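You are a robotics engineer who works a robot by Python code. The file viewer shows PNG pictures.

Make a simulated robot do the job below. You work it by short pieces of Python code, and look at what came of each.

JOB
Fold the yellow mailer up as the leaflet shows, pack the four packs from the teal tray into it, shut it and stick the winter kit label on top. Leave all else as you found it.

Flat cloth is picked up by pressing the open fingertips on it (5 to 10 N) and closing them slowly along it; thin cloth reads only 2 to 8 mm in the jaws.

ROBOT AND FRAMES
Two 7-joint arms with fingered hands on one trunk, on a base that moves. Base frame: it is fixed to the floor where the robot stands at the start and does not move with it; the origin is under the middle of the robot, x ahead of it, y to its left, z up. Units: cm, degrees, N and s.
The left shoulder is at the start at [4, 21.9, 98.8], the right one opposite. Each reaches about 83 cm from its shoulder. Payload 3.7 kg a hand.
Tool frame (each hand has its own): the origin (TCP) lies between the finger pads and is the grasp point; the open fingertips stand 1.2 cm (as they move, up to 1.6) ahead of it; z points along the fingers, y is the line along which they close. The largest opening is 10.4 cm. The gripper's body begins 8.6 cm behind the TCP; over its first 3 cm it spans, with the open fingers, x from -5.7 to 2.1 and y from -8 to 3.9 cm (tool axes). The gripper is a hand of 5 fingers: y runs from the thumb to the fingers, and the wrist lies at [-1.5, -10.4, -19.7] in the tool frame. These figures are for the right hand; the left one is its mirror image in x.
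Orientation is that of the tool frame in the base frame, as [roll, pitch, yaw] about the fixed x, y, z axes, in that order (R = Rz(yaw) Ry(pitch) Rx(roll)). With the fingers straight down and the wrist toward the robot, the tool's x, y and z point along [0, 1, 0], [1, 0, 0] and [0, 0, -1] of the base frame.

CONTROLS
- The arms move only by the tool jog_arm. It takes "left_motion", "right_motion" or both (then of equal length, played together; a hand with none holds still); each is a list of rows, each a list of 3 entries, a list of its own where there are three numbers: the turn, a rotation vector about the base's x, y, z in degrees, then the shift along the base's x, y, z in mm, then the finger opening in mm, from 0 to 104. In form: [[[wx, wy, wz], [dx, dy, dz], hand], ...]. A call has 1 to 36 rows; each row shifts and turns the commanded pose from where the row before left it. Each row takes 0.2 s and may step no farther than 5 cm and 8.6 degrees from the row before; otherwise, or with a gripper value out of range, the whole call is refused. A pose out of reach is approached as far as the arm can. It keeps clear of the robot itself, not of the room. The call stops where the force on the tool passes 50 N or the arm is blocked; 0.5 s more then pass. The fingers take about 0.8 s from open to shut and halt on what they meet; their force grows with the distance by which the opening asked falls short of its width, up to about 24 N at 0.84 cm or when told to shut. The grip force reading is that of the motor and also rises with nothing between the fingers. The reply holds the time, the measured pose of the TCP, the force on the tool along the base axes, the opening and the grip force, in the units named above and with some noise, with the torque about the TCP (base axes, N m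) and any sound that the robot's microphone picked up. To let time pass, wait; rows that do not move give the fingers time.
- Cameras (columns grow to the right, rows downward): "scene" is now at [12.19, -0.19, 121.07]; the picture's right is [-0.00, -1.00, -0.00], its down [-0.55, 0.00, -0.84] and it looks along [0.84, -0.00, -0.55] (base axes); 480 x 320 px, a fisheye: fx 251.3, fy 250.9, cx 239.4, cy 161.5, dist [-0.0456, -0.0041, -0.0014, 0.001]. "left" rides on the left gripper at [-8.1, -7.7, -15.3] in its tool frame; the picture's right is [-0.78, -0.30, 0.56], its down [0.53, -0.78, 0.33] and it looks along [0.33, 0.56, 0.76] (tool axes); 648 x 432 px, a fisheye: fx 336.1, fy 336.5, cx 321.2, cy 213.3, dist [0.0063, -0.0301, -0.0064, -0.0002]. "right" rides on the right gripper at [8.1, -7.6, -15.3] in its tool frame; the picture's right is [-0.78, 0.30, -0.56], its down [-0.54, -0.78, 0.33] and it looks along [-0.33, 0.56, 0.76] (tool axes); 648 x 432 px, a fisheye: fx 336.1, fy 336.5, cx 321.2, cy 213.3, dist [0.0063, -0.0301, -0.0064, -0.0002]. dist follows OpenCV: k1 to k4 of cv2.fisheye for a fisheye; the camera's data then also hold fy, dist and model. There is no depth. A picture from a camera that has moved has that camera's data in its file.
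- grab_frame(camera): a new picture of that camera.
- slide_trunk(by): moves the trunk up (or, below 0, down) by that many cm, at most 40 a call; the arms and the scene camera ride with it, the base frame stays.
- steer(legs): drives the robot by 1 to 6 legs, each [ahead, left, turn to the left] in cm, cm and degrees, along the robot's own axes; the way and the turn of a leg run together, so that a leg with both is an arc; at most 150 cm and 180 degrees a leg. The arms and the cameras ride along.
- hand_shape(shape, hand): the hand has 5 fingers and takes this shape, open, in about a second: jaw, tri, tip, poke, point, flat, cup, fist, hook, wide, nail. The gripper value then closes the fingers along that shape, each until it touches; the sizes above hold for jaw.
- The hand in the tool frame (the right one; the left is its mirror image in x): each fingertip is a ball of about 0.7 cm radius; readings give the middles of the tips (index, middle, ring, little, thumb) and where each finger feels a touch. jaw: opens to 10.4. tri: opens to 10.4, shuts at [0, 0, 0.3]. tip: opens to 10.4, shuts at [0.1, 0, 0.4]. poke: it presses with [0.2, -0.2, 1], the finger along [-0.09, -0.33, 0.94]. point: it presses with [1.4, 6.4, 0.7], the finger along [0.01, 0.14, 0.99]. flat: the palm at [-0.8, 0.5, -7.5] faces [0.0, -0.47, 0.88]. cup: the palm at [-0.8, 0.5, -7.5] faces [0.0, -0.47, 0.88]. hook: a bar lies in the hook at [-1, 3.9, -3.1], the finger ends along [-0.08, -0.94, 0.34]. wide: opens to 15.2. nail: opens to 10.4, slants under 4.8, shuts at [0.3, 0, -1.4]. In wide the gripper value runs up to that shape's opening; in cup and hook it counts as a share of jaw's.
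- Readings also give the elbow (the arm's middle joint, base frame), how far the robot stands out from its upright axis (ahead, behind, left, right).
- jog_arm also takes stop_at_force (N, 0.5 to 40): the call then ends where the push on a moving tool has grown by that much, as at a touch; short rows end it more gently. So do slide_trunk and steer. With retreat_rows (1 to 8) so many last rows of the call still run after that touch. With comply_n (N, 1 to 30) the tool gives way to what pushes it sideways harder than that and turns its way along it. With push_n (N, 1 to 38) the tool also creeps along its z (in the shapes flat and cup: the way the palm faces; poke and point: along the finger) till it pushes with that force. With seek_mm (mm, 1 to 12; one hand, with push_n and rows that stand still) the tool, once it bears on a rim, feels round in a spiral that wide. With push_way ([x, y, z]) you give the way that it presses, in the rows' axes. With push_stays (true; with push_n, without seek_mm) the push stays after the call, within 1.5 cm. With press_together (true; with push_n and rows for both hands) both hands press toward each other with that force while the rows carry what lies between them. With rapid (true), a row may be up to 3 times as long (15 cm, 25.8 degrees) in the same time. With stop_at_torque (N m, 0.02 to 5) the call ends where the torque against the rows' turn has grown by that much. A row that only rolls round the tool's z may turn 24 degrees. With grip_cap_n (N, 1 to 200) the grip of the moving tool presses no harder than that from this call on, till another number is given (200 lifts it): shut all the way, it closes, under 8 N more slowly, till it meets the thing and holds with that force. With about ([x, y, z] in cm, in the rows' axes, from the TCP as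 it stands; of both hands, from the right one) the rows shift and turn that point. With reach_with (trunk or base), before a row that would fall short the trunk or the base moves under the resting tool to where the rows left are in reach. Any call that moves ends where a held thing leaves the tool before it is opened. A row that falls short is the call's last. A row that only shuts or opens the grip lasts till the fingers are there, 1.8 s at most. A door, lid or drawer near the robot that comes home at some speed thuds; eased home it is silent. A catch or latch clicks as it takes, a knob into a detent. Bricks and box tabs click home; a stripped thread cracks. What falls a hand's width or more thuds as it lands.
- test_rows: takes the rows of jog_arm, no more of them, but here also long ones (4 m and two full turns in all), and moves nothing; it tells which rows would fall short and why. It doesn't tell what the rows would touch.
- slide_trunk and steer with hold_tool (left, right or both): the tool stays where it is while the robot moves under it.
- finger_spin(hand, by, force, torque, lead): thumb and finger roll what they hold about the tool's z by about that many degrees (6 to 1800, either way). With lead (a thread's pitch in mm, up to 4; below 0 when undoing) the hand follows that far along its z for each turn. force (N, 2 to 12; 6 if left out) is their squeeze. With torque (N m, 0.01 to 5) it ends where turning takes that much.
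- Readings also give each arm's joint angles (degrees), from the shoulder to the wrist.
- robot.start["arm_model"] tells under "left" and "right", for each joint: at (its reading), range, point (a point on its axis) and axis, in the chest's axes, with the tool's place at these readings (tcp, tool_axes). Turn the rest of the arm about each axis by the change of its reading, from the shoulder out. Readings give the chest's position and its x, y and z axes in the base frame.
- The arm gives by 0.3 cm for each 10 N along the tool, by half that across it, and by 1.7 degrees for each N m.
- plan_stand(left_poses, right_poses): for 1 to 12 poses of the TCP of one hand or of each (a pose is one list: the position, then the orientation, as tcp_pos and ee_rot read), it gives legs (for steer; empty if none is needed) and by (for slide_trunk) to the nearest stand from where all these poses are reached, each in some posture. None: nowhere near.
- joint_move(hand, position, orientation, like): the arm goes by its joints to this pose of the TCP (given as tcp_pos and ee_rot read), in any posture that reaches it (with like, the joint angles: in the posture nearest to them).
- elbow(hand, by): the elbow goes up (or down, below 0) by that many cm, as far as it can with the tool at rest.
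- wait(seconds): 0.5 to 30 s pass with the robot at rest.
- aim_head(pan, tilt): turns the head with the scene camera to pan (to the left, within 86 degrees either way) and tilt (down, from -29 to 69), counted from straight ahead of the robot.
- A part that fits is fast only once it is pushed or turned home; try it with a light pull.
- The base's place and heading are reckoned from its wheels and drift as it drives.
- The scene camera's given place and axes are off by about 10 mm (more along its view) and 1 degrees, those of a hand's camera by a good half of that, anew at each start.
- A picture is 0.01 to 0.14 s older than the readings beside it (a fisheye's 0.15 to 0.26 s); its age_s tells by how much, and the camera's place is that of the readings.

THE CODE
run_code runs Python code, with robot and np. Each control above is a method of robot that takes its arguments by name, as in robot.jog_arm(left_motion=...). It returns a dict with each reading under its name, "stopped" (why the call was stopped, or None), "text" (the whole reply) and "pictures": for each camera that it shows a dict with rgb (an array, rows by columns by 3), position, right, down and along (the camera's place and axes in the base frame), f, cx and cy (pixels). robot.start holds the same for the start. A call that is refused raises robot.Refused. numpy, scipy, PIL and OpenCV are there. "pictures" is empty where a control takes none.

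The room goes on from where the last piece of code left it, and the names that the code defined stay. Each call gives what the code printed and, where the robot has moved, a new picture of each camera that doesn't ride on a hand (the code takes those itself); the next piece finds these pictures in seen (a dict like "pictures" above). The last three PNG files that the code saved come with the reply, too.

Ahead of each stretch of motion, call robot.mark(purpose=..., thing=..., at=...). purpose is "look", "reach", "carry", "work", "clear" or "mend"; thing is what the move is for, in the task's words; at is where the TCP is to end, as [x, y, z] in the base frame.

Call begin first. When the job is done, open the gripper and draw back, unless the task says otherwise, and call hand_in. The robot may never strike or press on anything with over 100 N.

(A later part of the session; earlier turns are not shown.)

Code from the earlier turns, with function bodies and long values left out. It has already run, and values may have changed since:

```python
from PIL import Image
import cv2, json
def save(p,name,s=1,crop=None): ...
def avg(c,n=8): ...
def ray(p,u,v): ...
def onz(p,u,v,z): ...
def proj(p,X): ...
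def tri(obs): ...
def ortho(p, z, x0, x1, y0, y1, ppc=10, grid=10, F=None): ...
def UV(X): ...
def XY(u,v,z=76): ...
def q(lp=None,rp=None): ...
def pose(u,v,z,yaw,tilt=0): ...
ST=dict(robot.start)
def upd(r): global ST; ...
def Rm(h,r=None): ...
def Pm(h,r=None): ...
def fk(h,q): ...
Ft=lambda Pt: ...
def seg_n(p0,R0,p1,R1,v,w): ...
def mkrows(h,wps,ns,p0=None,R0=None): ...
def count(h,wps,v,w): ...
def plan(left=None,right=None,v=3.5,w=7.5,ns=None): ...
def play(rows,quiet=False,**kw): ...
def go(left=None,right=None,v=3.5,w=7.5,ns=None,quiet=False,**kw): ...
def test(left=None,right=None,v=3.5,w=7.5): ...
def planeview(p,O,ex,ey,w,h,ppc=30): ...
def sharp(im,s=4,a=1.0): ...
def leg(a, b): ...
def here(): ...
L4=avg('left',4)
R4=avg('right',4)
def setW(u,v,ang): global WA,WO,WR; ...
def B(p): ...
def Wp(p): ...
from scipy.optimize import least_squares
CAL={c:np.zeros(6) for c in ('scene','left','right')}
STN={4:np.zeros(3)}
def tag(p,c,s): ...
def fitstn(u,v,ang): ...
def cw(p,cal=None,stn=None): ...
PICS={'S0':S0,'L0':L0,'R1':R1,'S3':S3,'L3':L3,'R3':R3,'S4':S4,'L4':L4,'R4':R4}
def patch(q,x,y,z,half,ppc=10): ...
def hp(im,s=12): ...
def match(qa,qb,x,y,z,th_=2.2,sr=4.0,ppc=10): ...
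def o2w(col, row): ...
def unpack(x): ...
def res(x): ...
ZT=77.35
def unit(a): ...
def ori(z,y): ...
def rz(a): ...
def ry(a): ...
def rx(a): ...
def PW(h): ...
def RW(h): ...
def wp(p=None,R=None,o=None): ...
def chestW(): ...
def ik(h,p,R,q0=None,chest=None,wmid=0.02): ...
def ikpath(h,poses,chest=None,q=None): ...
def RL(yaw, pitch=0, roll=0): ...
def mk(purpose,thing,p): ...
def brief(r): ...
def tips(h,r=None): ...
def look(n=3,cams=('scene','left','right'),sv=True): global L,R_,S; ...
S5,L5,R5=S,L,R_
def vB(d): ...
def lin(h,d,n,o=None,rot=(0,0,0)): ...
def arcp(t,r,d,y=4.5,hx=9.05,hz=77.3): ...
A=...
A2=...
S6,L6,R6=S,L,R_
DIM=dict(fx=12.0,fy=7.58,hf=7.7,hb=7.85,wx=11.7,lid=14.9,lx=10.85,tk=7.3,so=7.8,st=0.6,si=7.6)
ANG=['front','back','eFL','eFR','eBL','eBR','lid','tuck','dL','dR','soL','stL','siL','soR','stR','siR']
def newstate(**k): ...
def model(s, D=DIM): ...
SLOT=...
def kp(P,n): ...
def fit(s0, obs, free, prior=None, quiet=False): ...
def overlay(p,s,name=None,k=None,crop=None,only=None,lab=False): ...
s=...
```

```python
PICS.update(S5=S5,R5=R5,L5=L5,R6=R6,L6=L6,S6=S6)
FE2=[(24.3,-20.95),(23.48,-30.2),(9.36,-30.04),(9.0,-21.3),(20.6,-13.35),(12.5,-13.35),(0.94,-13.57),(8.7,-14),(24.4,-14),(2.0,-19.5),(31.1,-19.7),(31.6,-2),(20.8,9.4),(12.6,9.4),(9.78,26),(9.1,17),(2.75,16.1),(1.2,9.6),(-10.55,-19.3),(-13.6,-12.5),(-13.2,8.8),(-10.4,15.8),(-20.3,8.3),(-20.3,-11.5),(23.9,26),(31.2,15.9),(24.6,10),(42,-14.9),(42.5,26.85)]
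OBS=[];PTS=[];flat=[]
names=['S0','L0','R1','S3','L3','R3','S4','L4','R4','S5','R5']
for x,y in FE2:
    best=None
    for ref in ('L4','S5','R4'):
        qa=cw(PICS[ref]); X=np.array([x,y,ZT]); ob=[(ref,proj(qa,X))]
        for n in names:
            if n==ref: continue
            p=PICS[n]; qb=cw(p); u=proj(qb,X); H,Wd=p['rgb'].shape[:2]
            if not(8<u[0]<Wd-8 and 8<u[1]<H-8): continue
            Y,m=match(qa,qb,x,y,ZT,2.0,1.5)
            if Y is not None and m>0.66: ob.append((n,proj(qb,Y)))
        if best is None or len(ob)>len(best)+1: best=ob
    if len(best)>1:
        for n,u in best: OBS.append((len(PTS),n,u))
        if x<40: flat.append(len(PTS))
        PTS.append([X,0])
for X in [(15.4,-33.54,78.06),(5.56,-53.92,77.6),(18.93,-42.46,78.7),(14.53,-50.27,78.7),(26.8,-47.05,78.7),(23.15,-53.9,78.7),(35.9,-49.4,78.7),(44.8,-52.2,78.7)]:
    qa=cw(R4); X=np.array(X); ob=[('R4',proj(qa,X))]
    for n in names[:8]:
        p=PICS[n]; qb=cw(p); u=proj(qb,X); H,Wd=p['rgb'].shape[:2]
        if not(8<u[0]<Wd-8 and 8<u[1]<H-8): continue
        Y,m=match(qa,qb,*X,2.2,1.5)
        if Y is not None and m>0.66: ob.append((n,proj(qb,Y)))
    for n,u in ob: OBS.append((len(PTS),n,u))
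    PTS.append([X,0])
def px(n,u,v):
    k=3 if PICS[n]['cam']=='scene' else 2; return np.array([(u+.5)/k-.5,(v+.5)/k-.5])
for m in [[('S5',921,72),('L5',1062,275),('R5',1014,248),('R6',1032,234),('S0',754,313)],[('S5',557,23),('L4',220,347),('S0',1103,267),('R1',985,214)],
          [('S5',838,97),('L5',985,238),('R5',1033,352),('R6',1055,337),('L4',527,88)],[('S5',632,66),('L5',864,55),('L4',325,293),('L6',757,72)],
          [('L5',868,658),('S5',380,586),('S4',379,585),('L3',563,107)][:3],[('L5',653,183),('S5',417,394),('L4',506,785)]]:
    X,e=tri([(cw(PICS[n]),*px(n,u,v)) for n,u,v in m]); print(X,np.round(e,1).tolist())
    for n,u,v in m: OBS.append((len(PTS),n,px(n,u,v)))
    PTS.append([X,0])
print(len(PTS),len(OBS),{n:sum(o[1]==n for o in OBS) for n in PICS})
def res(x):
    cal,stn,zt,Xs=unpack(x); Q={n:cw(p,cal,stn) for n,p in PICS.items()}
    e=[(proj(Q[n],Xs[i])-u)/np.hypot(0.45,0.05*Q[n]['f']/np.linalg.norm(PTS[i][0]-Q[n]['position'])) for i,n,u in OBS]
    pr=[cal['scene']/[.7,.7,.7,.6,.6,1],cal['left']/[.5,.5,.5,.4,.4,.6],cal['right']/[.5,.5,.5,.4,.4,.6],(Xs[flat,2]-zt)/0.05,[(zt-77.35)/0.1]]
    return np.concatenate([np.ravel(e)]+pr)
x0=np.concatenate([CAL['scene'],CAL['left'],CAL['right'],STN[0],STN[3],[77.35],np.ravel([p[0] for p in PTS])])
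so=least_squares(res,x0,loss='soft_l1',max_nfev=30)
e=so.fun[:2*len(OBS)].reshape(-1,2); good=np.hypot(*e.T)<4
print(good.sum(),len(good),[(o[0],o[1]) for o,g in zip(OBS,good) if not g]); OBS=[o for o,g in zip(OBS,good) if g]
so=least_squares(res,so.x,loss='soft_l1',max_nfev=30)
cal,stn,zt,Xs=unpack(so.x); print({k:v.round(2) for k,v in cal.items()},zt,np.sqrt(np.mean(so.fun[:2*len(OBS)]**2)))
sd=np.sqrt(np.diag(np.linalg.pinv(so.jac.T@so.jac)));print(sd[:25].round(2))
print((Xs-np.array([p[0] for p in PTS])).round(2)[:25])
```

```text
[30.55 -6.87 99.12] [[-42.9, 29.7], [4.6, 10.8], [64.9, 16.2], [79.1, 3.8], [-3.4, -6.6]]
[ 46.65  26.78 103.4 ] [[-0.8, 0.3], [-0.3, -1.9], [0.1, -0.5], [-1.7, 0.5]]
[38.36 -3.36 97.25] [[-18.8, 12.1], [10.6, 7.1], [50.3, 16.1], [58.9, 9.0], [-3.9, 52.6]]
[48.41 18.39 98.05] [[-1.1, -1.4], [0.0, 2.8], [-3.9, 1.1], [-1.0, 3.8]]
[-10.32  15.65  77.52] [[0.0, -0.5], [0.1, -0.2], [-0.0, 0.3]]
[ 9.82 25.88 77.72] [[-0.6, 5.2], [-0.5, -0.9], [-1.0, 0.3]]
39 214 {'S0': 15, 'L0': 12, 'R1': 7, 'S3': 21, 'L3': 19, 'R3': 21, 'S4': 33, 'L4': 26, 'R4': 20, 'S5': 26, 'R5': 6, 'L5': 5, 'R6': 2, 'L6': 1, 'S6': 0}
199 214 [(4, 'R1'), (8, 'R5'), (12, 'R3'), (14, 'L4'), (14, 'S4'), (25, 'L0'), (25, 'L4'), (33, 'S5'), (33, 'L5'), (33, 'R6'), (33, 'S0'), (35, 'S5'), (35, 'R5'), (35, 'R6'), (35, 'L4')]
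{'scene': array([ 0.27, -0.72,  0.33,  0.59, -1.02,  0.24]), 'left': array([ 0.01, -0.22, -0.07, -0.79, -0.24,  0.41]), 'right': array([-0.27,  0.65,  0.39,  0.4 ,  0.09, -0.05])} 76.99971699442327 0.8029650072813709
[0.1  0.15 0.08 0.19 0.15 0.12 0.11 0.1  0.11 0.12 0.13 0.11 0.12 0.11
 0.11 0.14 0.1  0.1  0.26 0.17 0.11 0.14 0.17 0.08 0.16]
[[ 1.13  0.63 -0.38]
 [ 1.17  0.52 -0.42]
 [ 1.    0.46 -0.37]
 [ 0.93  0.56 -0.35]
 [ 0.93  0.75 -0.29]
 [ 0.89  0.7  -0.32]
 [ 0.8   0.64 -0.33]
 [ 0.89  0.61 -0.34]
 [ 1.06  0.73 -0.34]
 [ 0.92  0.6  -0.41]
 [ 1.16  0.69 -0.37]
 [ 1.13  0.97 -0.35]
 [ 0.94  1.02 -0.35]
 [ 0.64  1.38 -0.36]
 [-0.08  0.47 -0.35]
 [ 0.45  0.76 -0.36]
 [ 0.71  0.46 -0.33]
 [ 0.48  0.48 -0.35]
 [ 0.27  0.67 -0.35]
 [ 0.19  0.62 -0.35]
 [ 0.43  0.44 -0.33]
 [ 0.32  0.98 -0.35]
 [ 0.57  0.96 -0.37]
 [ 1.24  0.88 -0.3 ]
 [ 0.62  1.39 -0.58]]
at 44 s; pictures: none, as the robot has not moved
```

```python
def tipview(p,r,h,cals,half=45,k=6):
    T=tips(h,r); u0=proj(cw(p),T[[0,1,4]].mean(0)); x0,y0=int(u0[0]-half),int(u0[1]-half)
    im=np.array(Image.fromarray(p['rgb']).crop((x0,y0,x0+2*half,y0+2*half)).resize((2*half*k,2*half*k),Image.LANCZOS))
    im=(255*(im/255.)**0.6).astype(np.uint8)
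    for c,col in zip(cals,[(255,0,0),(0,80,255),(0,255,255)]):
        q=cw(p,c)
        for t in T[[0,1,4]]:
            u=(proj(q,t)-[x0,y0]+.5)*k-.5; rr=0.7*q['f']/np.linalg.norm(t-q['position'])*k
            cv2.circle(im,(int(u[0]),int(u[1])),int(rr),col,1,cv2.LINE_AA)
    return im
cals=[CAL,cal]
a=np.hstack([tipview(L5,L5['st'],'left',cals,50,6),tipview(R5,R5['st'],'right',cals,50,6)])
b=np.hstack([tipview(S5,S5['st'],'left',cals,20,10),tipview(S5,S5['st'],'right',cals,20,10),tipview(L5,L5['st'],'right',cals,20,10)])
save(np.vstack([a,b]),'a.png')
save(np.hstack([ortho(cw(p,cal,stn),77.2,-2,34,-24,14,18,2) for p in (R5,L4)]),'b.png')
```

```text
at 44 s; pictures: a.png, b.png
```

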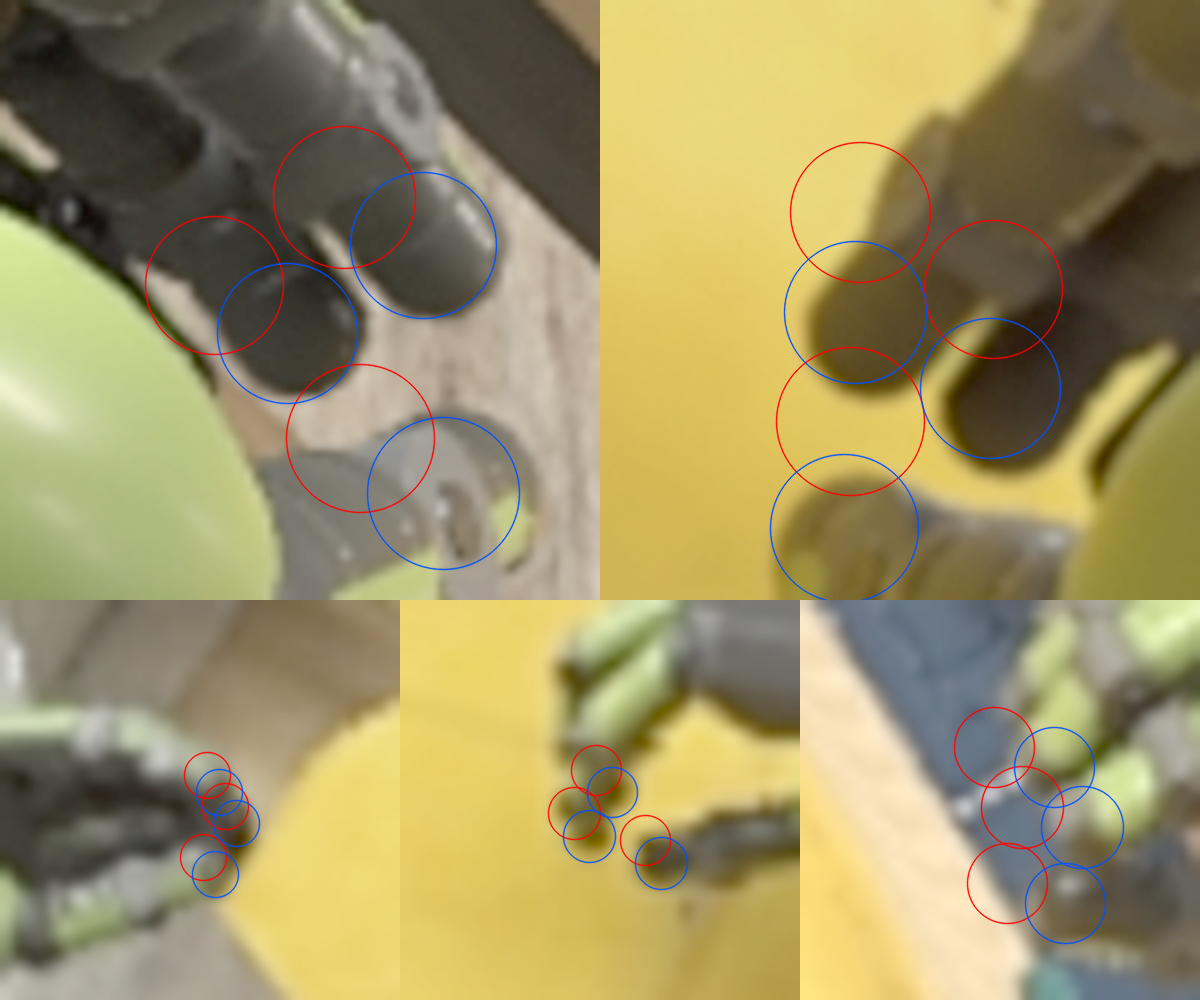

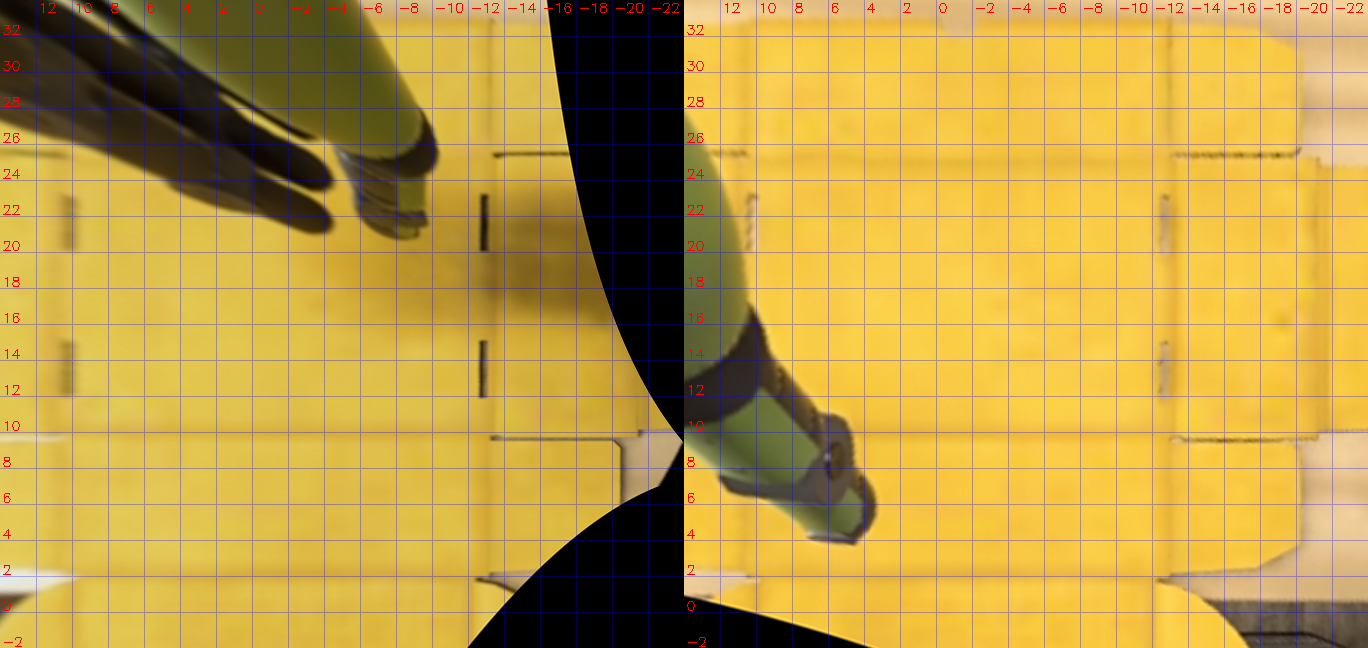

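```python
TIPOBS=[]
for n,h,offs in (('L5','left',[(1,.5),(1.1,-.5)]),('R5','right',[(2.4,2.2),(2.4,3.2)])):
    p=PICS[n]; T=tips(h,p['st'])
    for i,o_ in enumerate(offs): TIPOBS.append((n,T[i],proj(cw(p,cal,stn),T[i])+o_))
OBS=[o for o in OBS if o[0] not in (33,35,14)]
for i,m in ((33,[('S5',921,72),('L5',1062,275),('S0',754,313)]),(35,[('S5',838,97),('L5',985,238),('L4',527,88)])):
    for n,u,v in m: OBS.append((i,n,px(n,u,v)))
for n,u,v in [('R5',1014,248),('R6',1032,234)]: OBS.append((34,n,px(n,u,v)))
res0=res
def res2(x):
    cal,stn,zt,Xs=unpack(x)
    return np.concatenate([res0(x)]+[(proj(cw(PICS[n],cal,stn),X)-u)/1.5 for n,X,u in TIPOBS])
so=least_squares(res2,so.x,loss='soft_l1',max_nfev=30)
cal,stn,zt,Xs=unpack(so.x); print({k:v.round(2) for k,v in cal.items()},zt,np.sqrt(np.mean(so.fun[:2*len(OBS)]**2)),so.fun[-8:].round(1))
CAL.update({k:v.copy() for k,v in cal.items()}); STN.update({k:v.copy() for k,v in stn.items()})
ZT=77.2
s0=newstate(x=17.45,y=-1.2,z=77.05,yaw=90.0)
def orthov(p,s,z,x0,x1,y0,y1,ppc,grid=0):
    im=ortho(cw(p),z,x0,x1,y0,y1,ppc,grid)
    if s:
      for n,(o,a,e,m,poly) in model(s).items():
        uv=np.stack([(y1-poly[:,1])*ppc,(x1-poly[:,0])*ppc],1)
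        cv2.polylines(im,[(uv*8).astype(np.int32)],True,(255,0,0) if n[0] in 'ed' else (0,0,255),1,cv2.LINE_AA,3)
    return im
save(orthov(L4,s0,77.1,-14,36,-34,30,22),'a.png'); save(orthov(S5,s0,77.1,-24,36,-34,30,20),'b.png'); save(orthov(R5,s0,77.1,-10,34,-24,14,26),'c.png')
```

```text
{'scene': array([ 0.23, -0.74,  0.31,  0.61, -1.09,  0.27]), 'left': array([ 0.01, -0.19, -0.1 , -0.81, -0.23,  0.41]), 'right': array([-0.29,  0.66,  0.34,  0.35,  0.01, -0.04])} 77.0865864473979 0.855906222770105 [-0.5 -0.5 -0.6  0.2 -1.2 -0.7 -1.2 -1.4]
at 44 s; pictures: a.png, b.png, c.png
```

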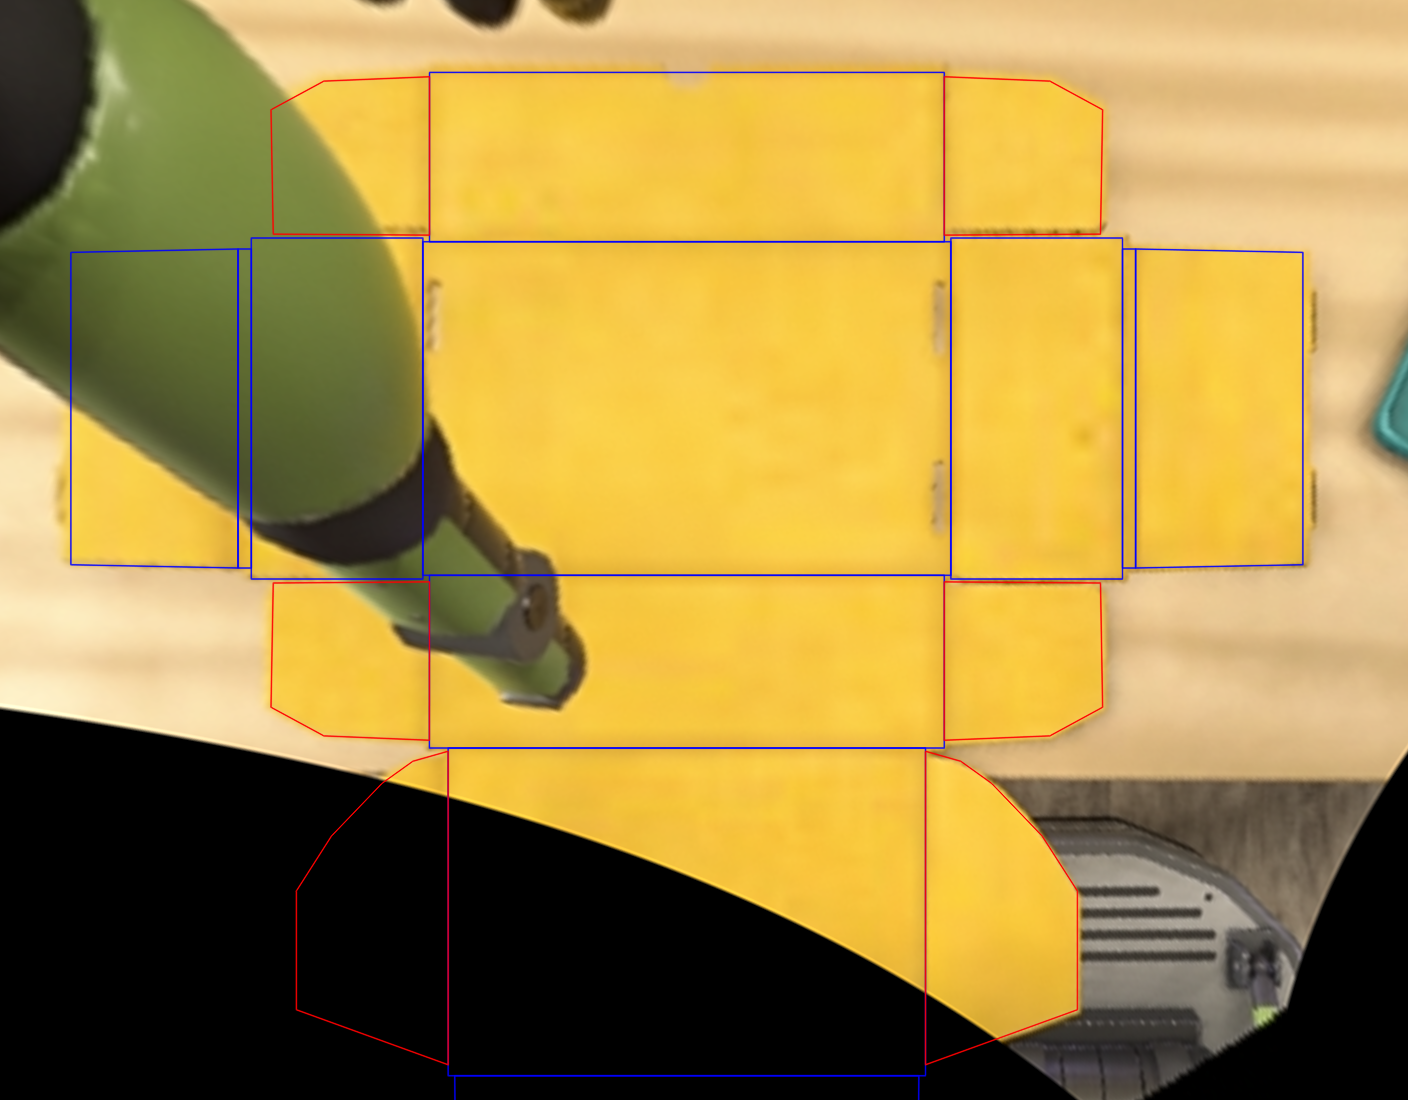

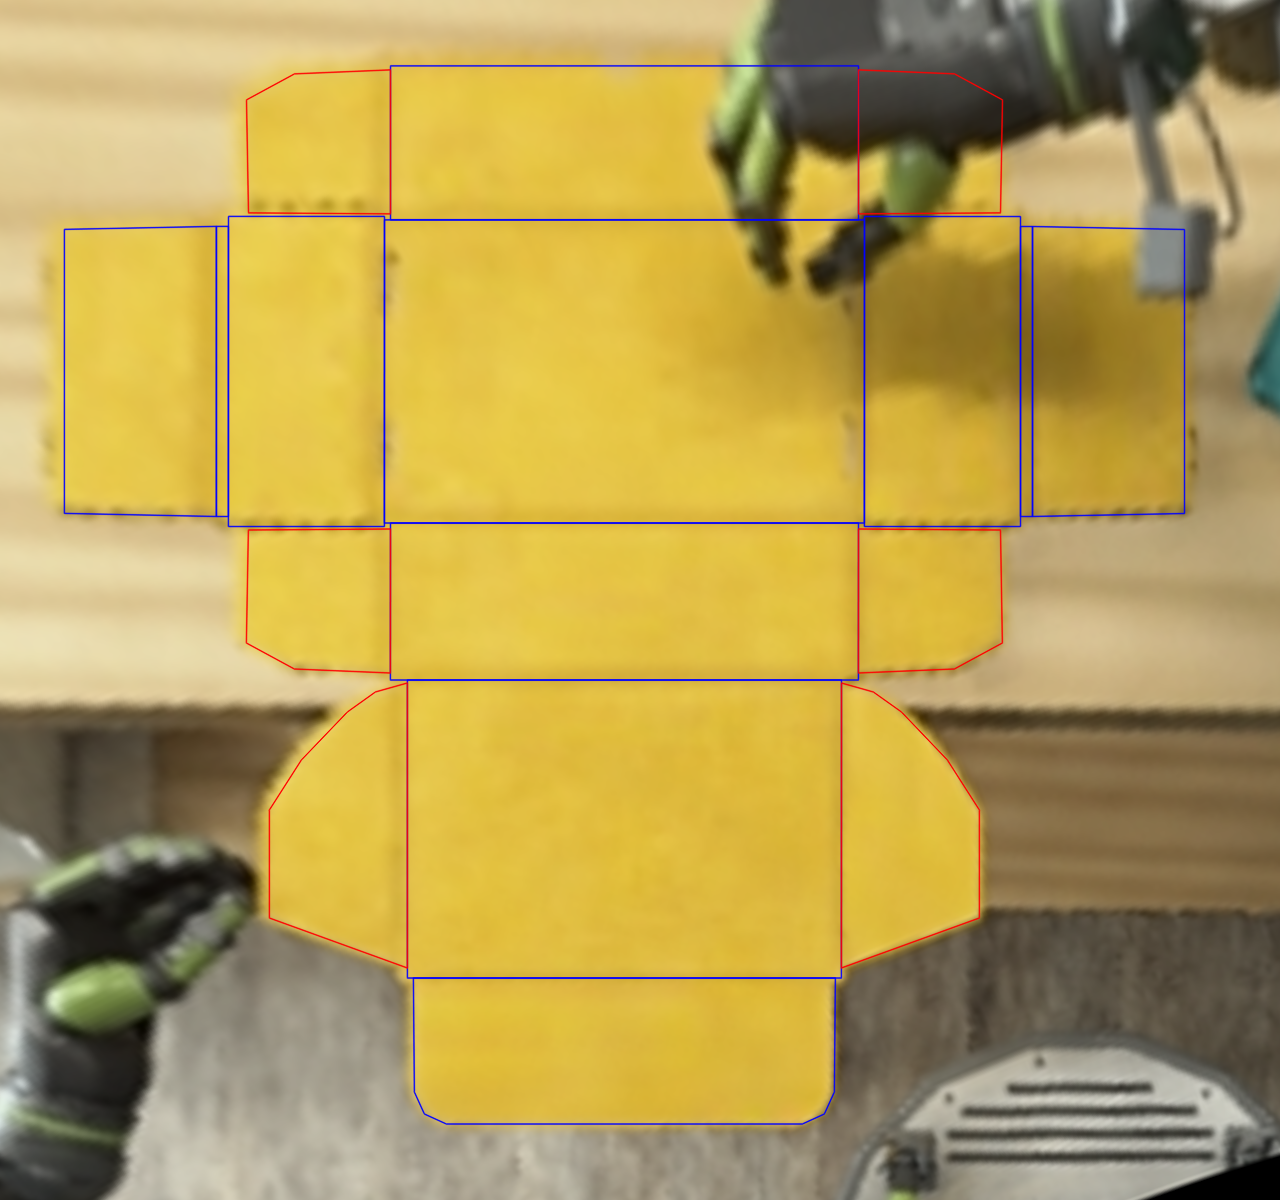

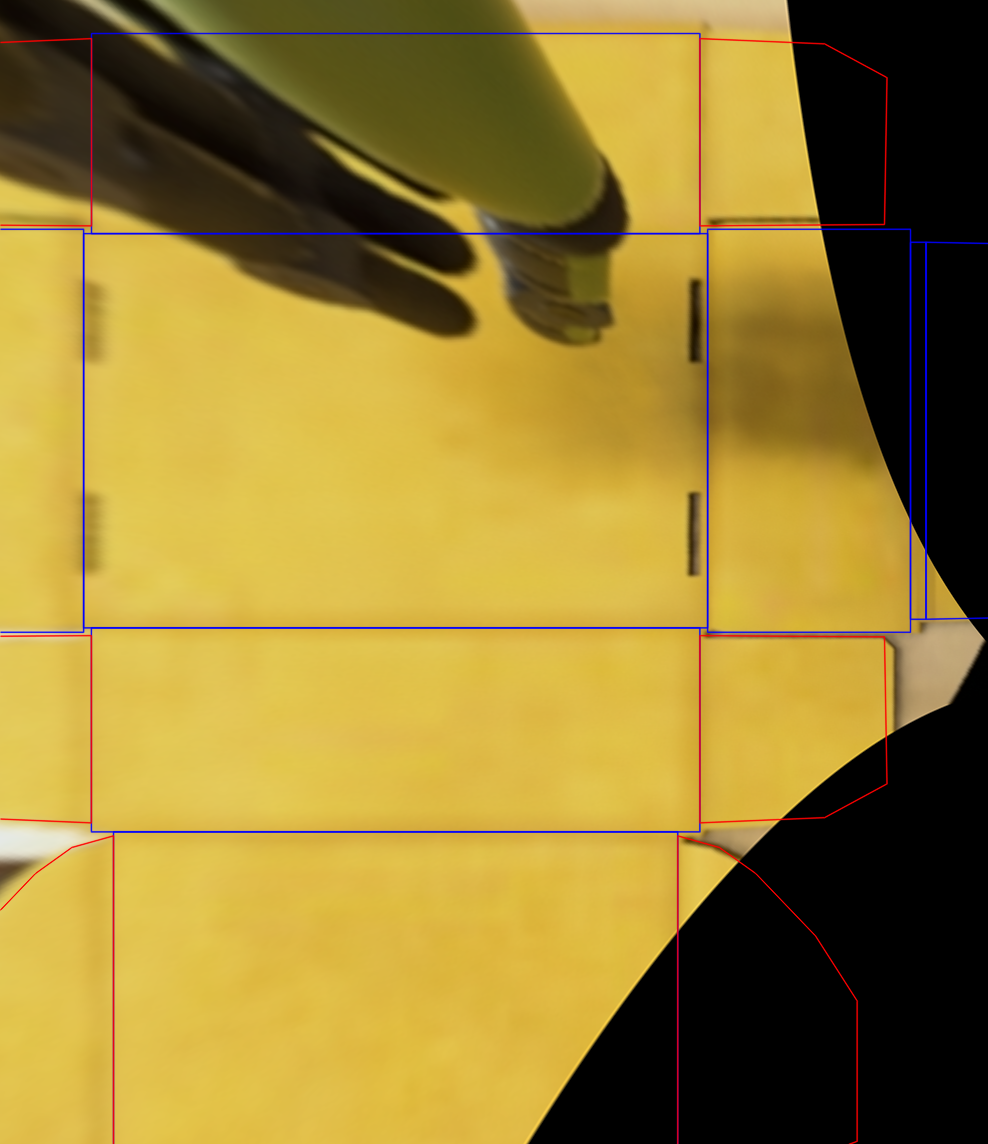

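```python
DIM.update(fx=12.1,fy=7.65,hf=7.8,hb=7.9,wx=11.85,lid=15.0,lx=10.95,tk=7.3,so=7.85,st=0.6,si=7.7)
for k in SLOT: SLOT[k]=(np.sign(SLOT[k][0])*11.5,SLOT[k][1]*1.01)
s=fit(newstate(back=40),[(R6,'sLB0',354,508),(R6,'sLB1',459,576),(R6,'sLF1',620,665),(R6,'sLF0',699,709),(R6,'sRB0',533,238),(R6,'sRB1',579,273),(R6,'sRF1',651,328),(R6,'sRF0',692,361),
 (R6,('soL',2),91,738),(R6,('back',1),157,152),(R6,('back',2),478,80),(S6,('siR',2),420,358),(S6,('siR',1),494,278),(S6,('siL',2),946,579),(S6,('dL',4),797,597),(S6,('dL',5),786,617),(S6,('tuck',0),657,588),(L6,('lid',2),815,180),(L6,('siR',2),330,125)],
 ['x','y','z','yaw','rx','ry','back','lid','soL','soR'])
overlay(S6,s,'a.png')
print(robot.wait(seconds=0.5)['text']) if False else None
print(ST['left_moment'],ST['left_ft_force'])
```

```text
{'x': 18.5, 'y': -1.1, 'z': 77.8, 'yaw': 86.8, 'rx': 0.6, 'ry': -3.7, 'back': 41.5, 'lid': 3.0, 'soL': 4.2, 'soR': 0.2}
res [0.3 0.3 0.6 0.2 0.1 0.  0.3 0.2 1.6 1.  2.  0.2 1.9 0.4 1.1 1.2 1.6 0.7
 0.7]
[0.01, -0.01, 0.02] [2.4, 0.6, -1.3]
at 44 s; pictures: a.png
```

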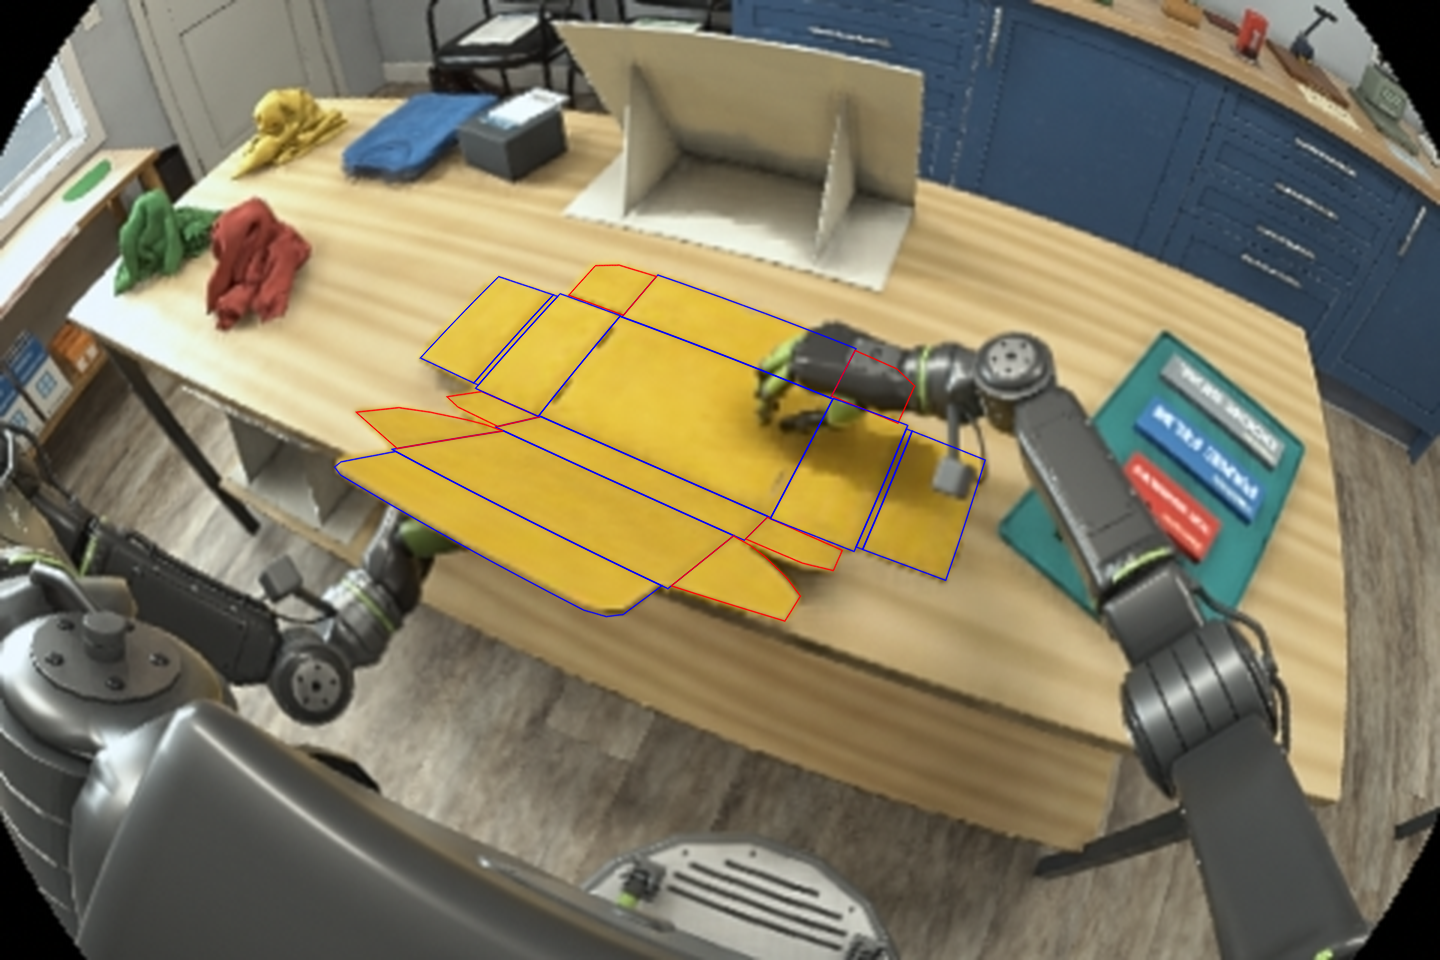

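```python
HX=10.3
r=go([wp(arcp(30,13,1.9,2.5,HX),RL(-50,2)),wp(arcp(27,13,1.9,-8,HX),RL(-48,2))],ns=[3,4])
look();
```

```text
t=45.9 stopped=None
 l p=[-2.22 -8.17 81.77] z=[ 0.67 -0.74 -0.03] y=[0.74 0.67 0.  ] F=[-0.8 -0.8 -1.9] w=0.64 g=0.0 q=[  32   60 -114  121  100   84   32] el=[-22.  23.  99.]
 r p=[ 19.23 -10.22  79.03] z=[-0.    0.5  -0.87] y=[-0.    0.87  0.5 ] F=[ 1.7 -1.3  8.3] w=0.6 g=0.0 q=[ 52  -1 -52  44 103 -56 -80] el=[ -4. -45.  95.]
 ! left_touch: [[-1.37, 2.32, -0.66], -, -, -, -]
 ! right_still pressing with: 9
 ! right_touch: [-, -, -, -, [0.38, -1.49, 1.18]]
at 46 s; pictures: scene, a.png, b.png, c.png
```

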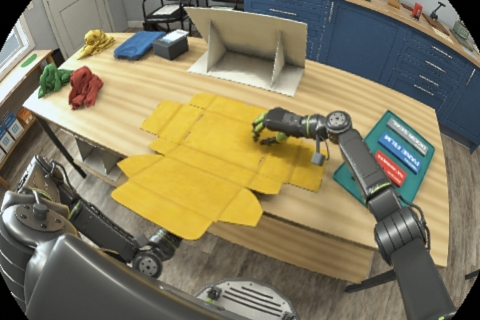

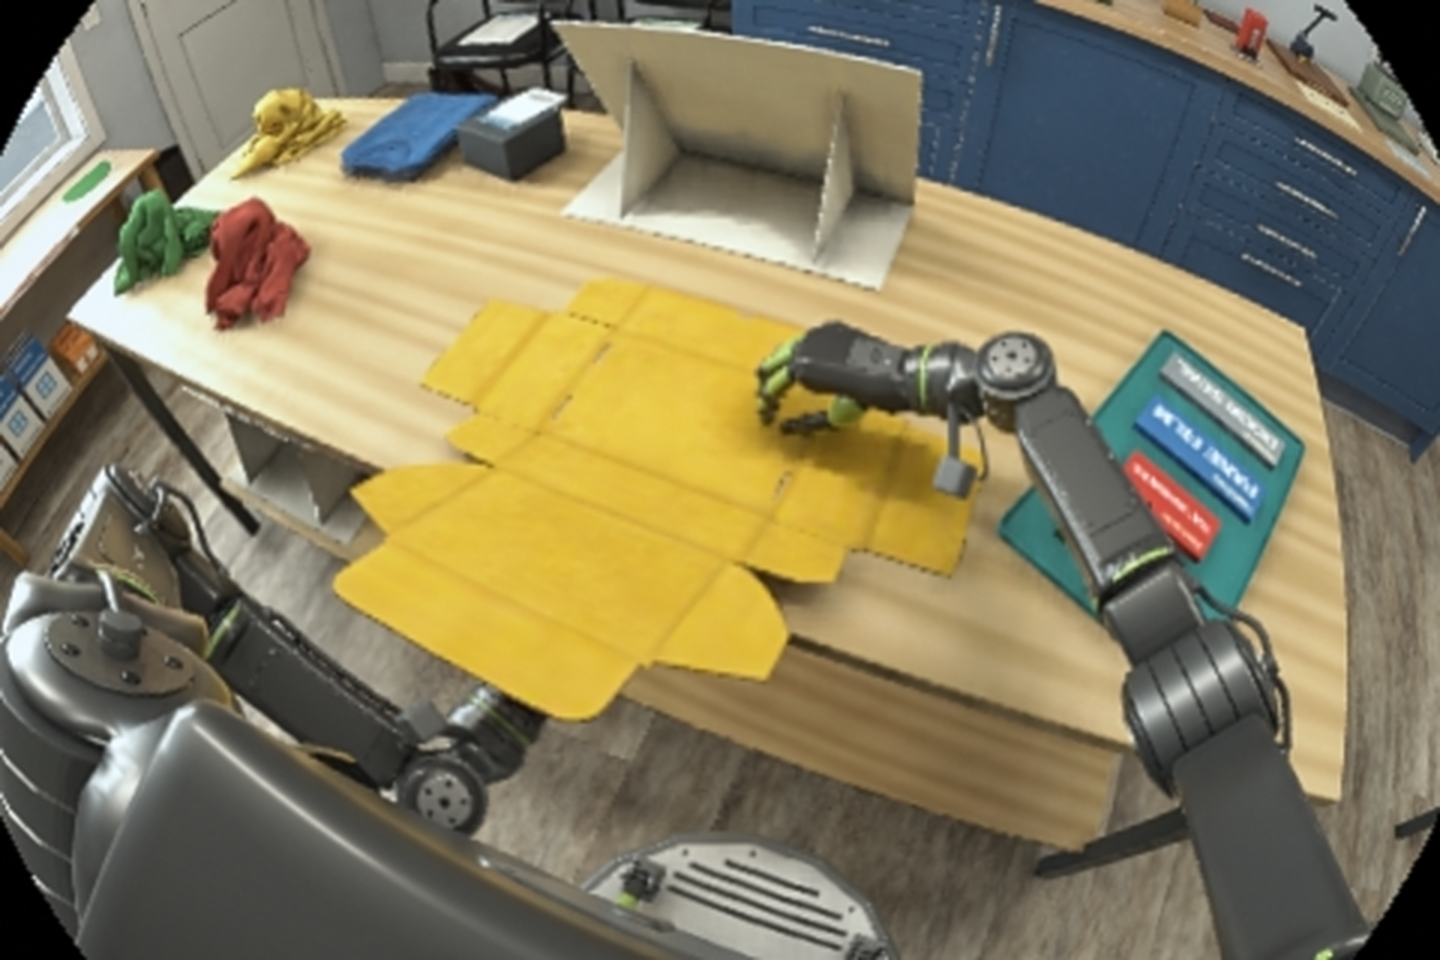

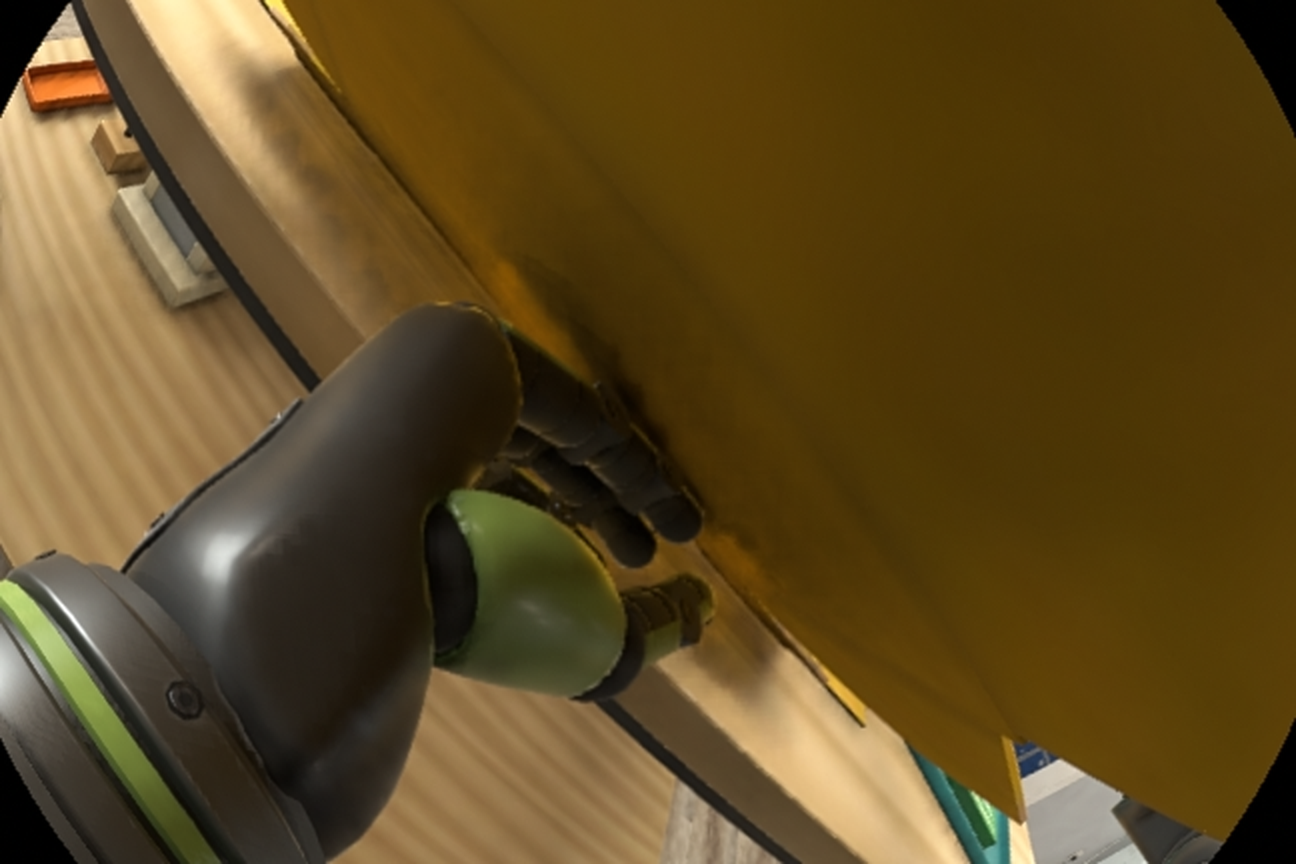

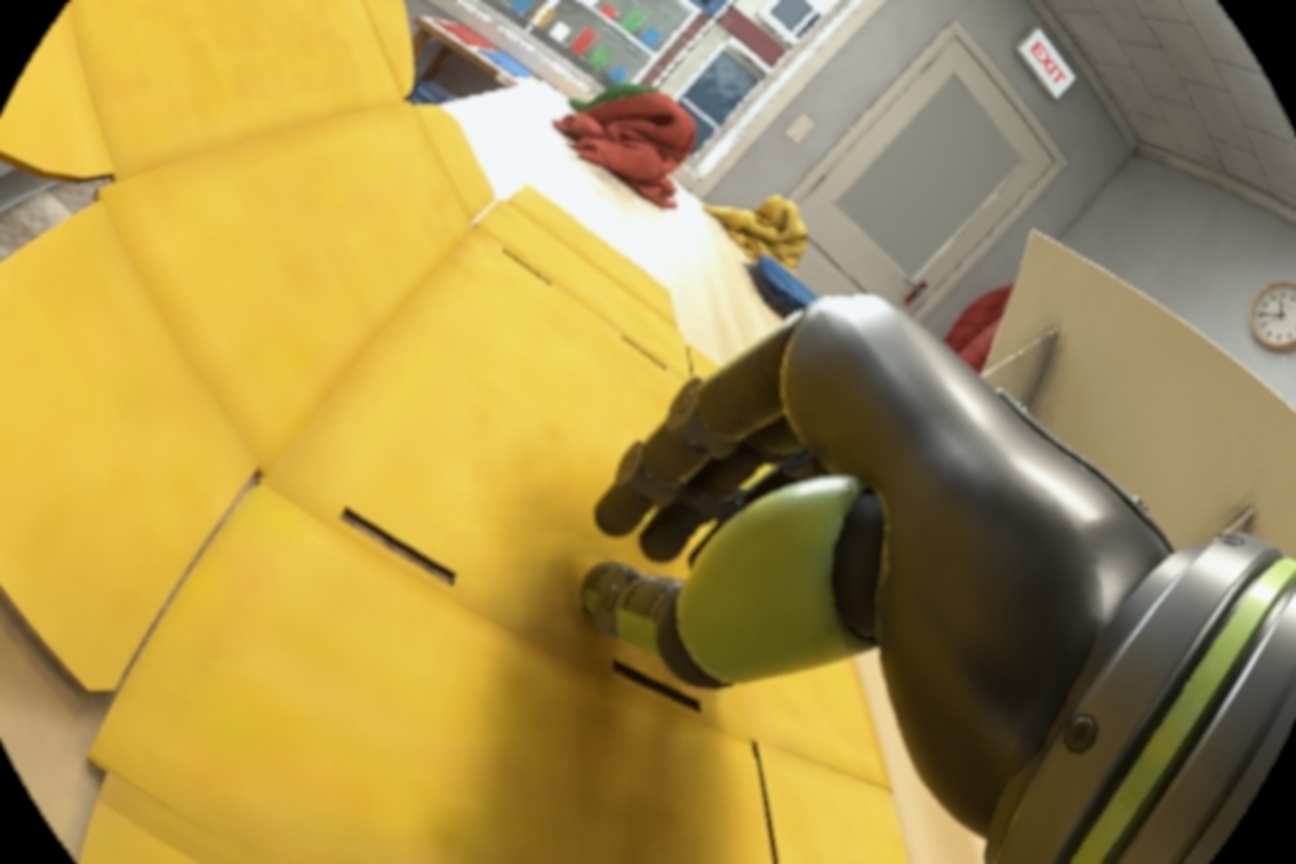

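```python
HX=10.1
A2=[wp(arcp(t,r_,d,-9,HX),RL(yw,pt)) for t,r_,d,yw,pt in [(45,12.3,1.6,-44,5),(62,11.8,1.4,-38,9),(80,11.3,1.3,-32,13),(96,11,1.2,-27,19),(110,11,1.2,-23,25)]]
test(A2)
r=go(A2,ns=[3,3,3,3,3])
look();
```

```text
every row is in reach
left fingertips at the last pose, as now bent (base frame): [[99.5, 11.0, 88.2], [100.2, 11.0, 86.7], [101.3, 11.0, 85.4], [103.1, 11.1, 84.5], [99.5, 13.2, 87.7]]
t=49.4 stopped=None
 l p=[12.82 -8.97 87.95] z=[ 0.83 -0.35 -0.43] y=[0.39 0.92 0.01] F=[-1.4  0.2  0.6] w=0.81 g=0.1 q=[ 46  45 -87 130 158  99 -11] el=[-13.  17.  97.]
 r p=[ 19.22 -10.21  78.98] z=[-0.    0.5  -0.87] y=[0.   0.87 0.5 ] F=[ 0.3 -2.3 11.1] w=0.36 g=0.1 q=[ 52  -2 -52  44 103 -56 -80] el=[ -4. -45.  96.]
 ! left_touch: [[-0.24, 1.33, 1.18], -, -, -, -]
 ! right_still pressing with: 9
 ! right_touch: [-, -, -, -, [0.29, -1.32, 1.37]]
at 49 s; pictures: scene, a.png, b.png, c.png
```

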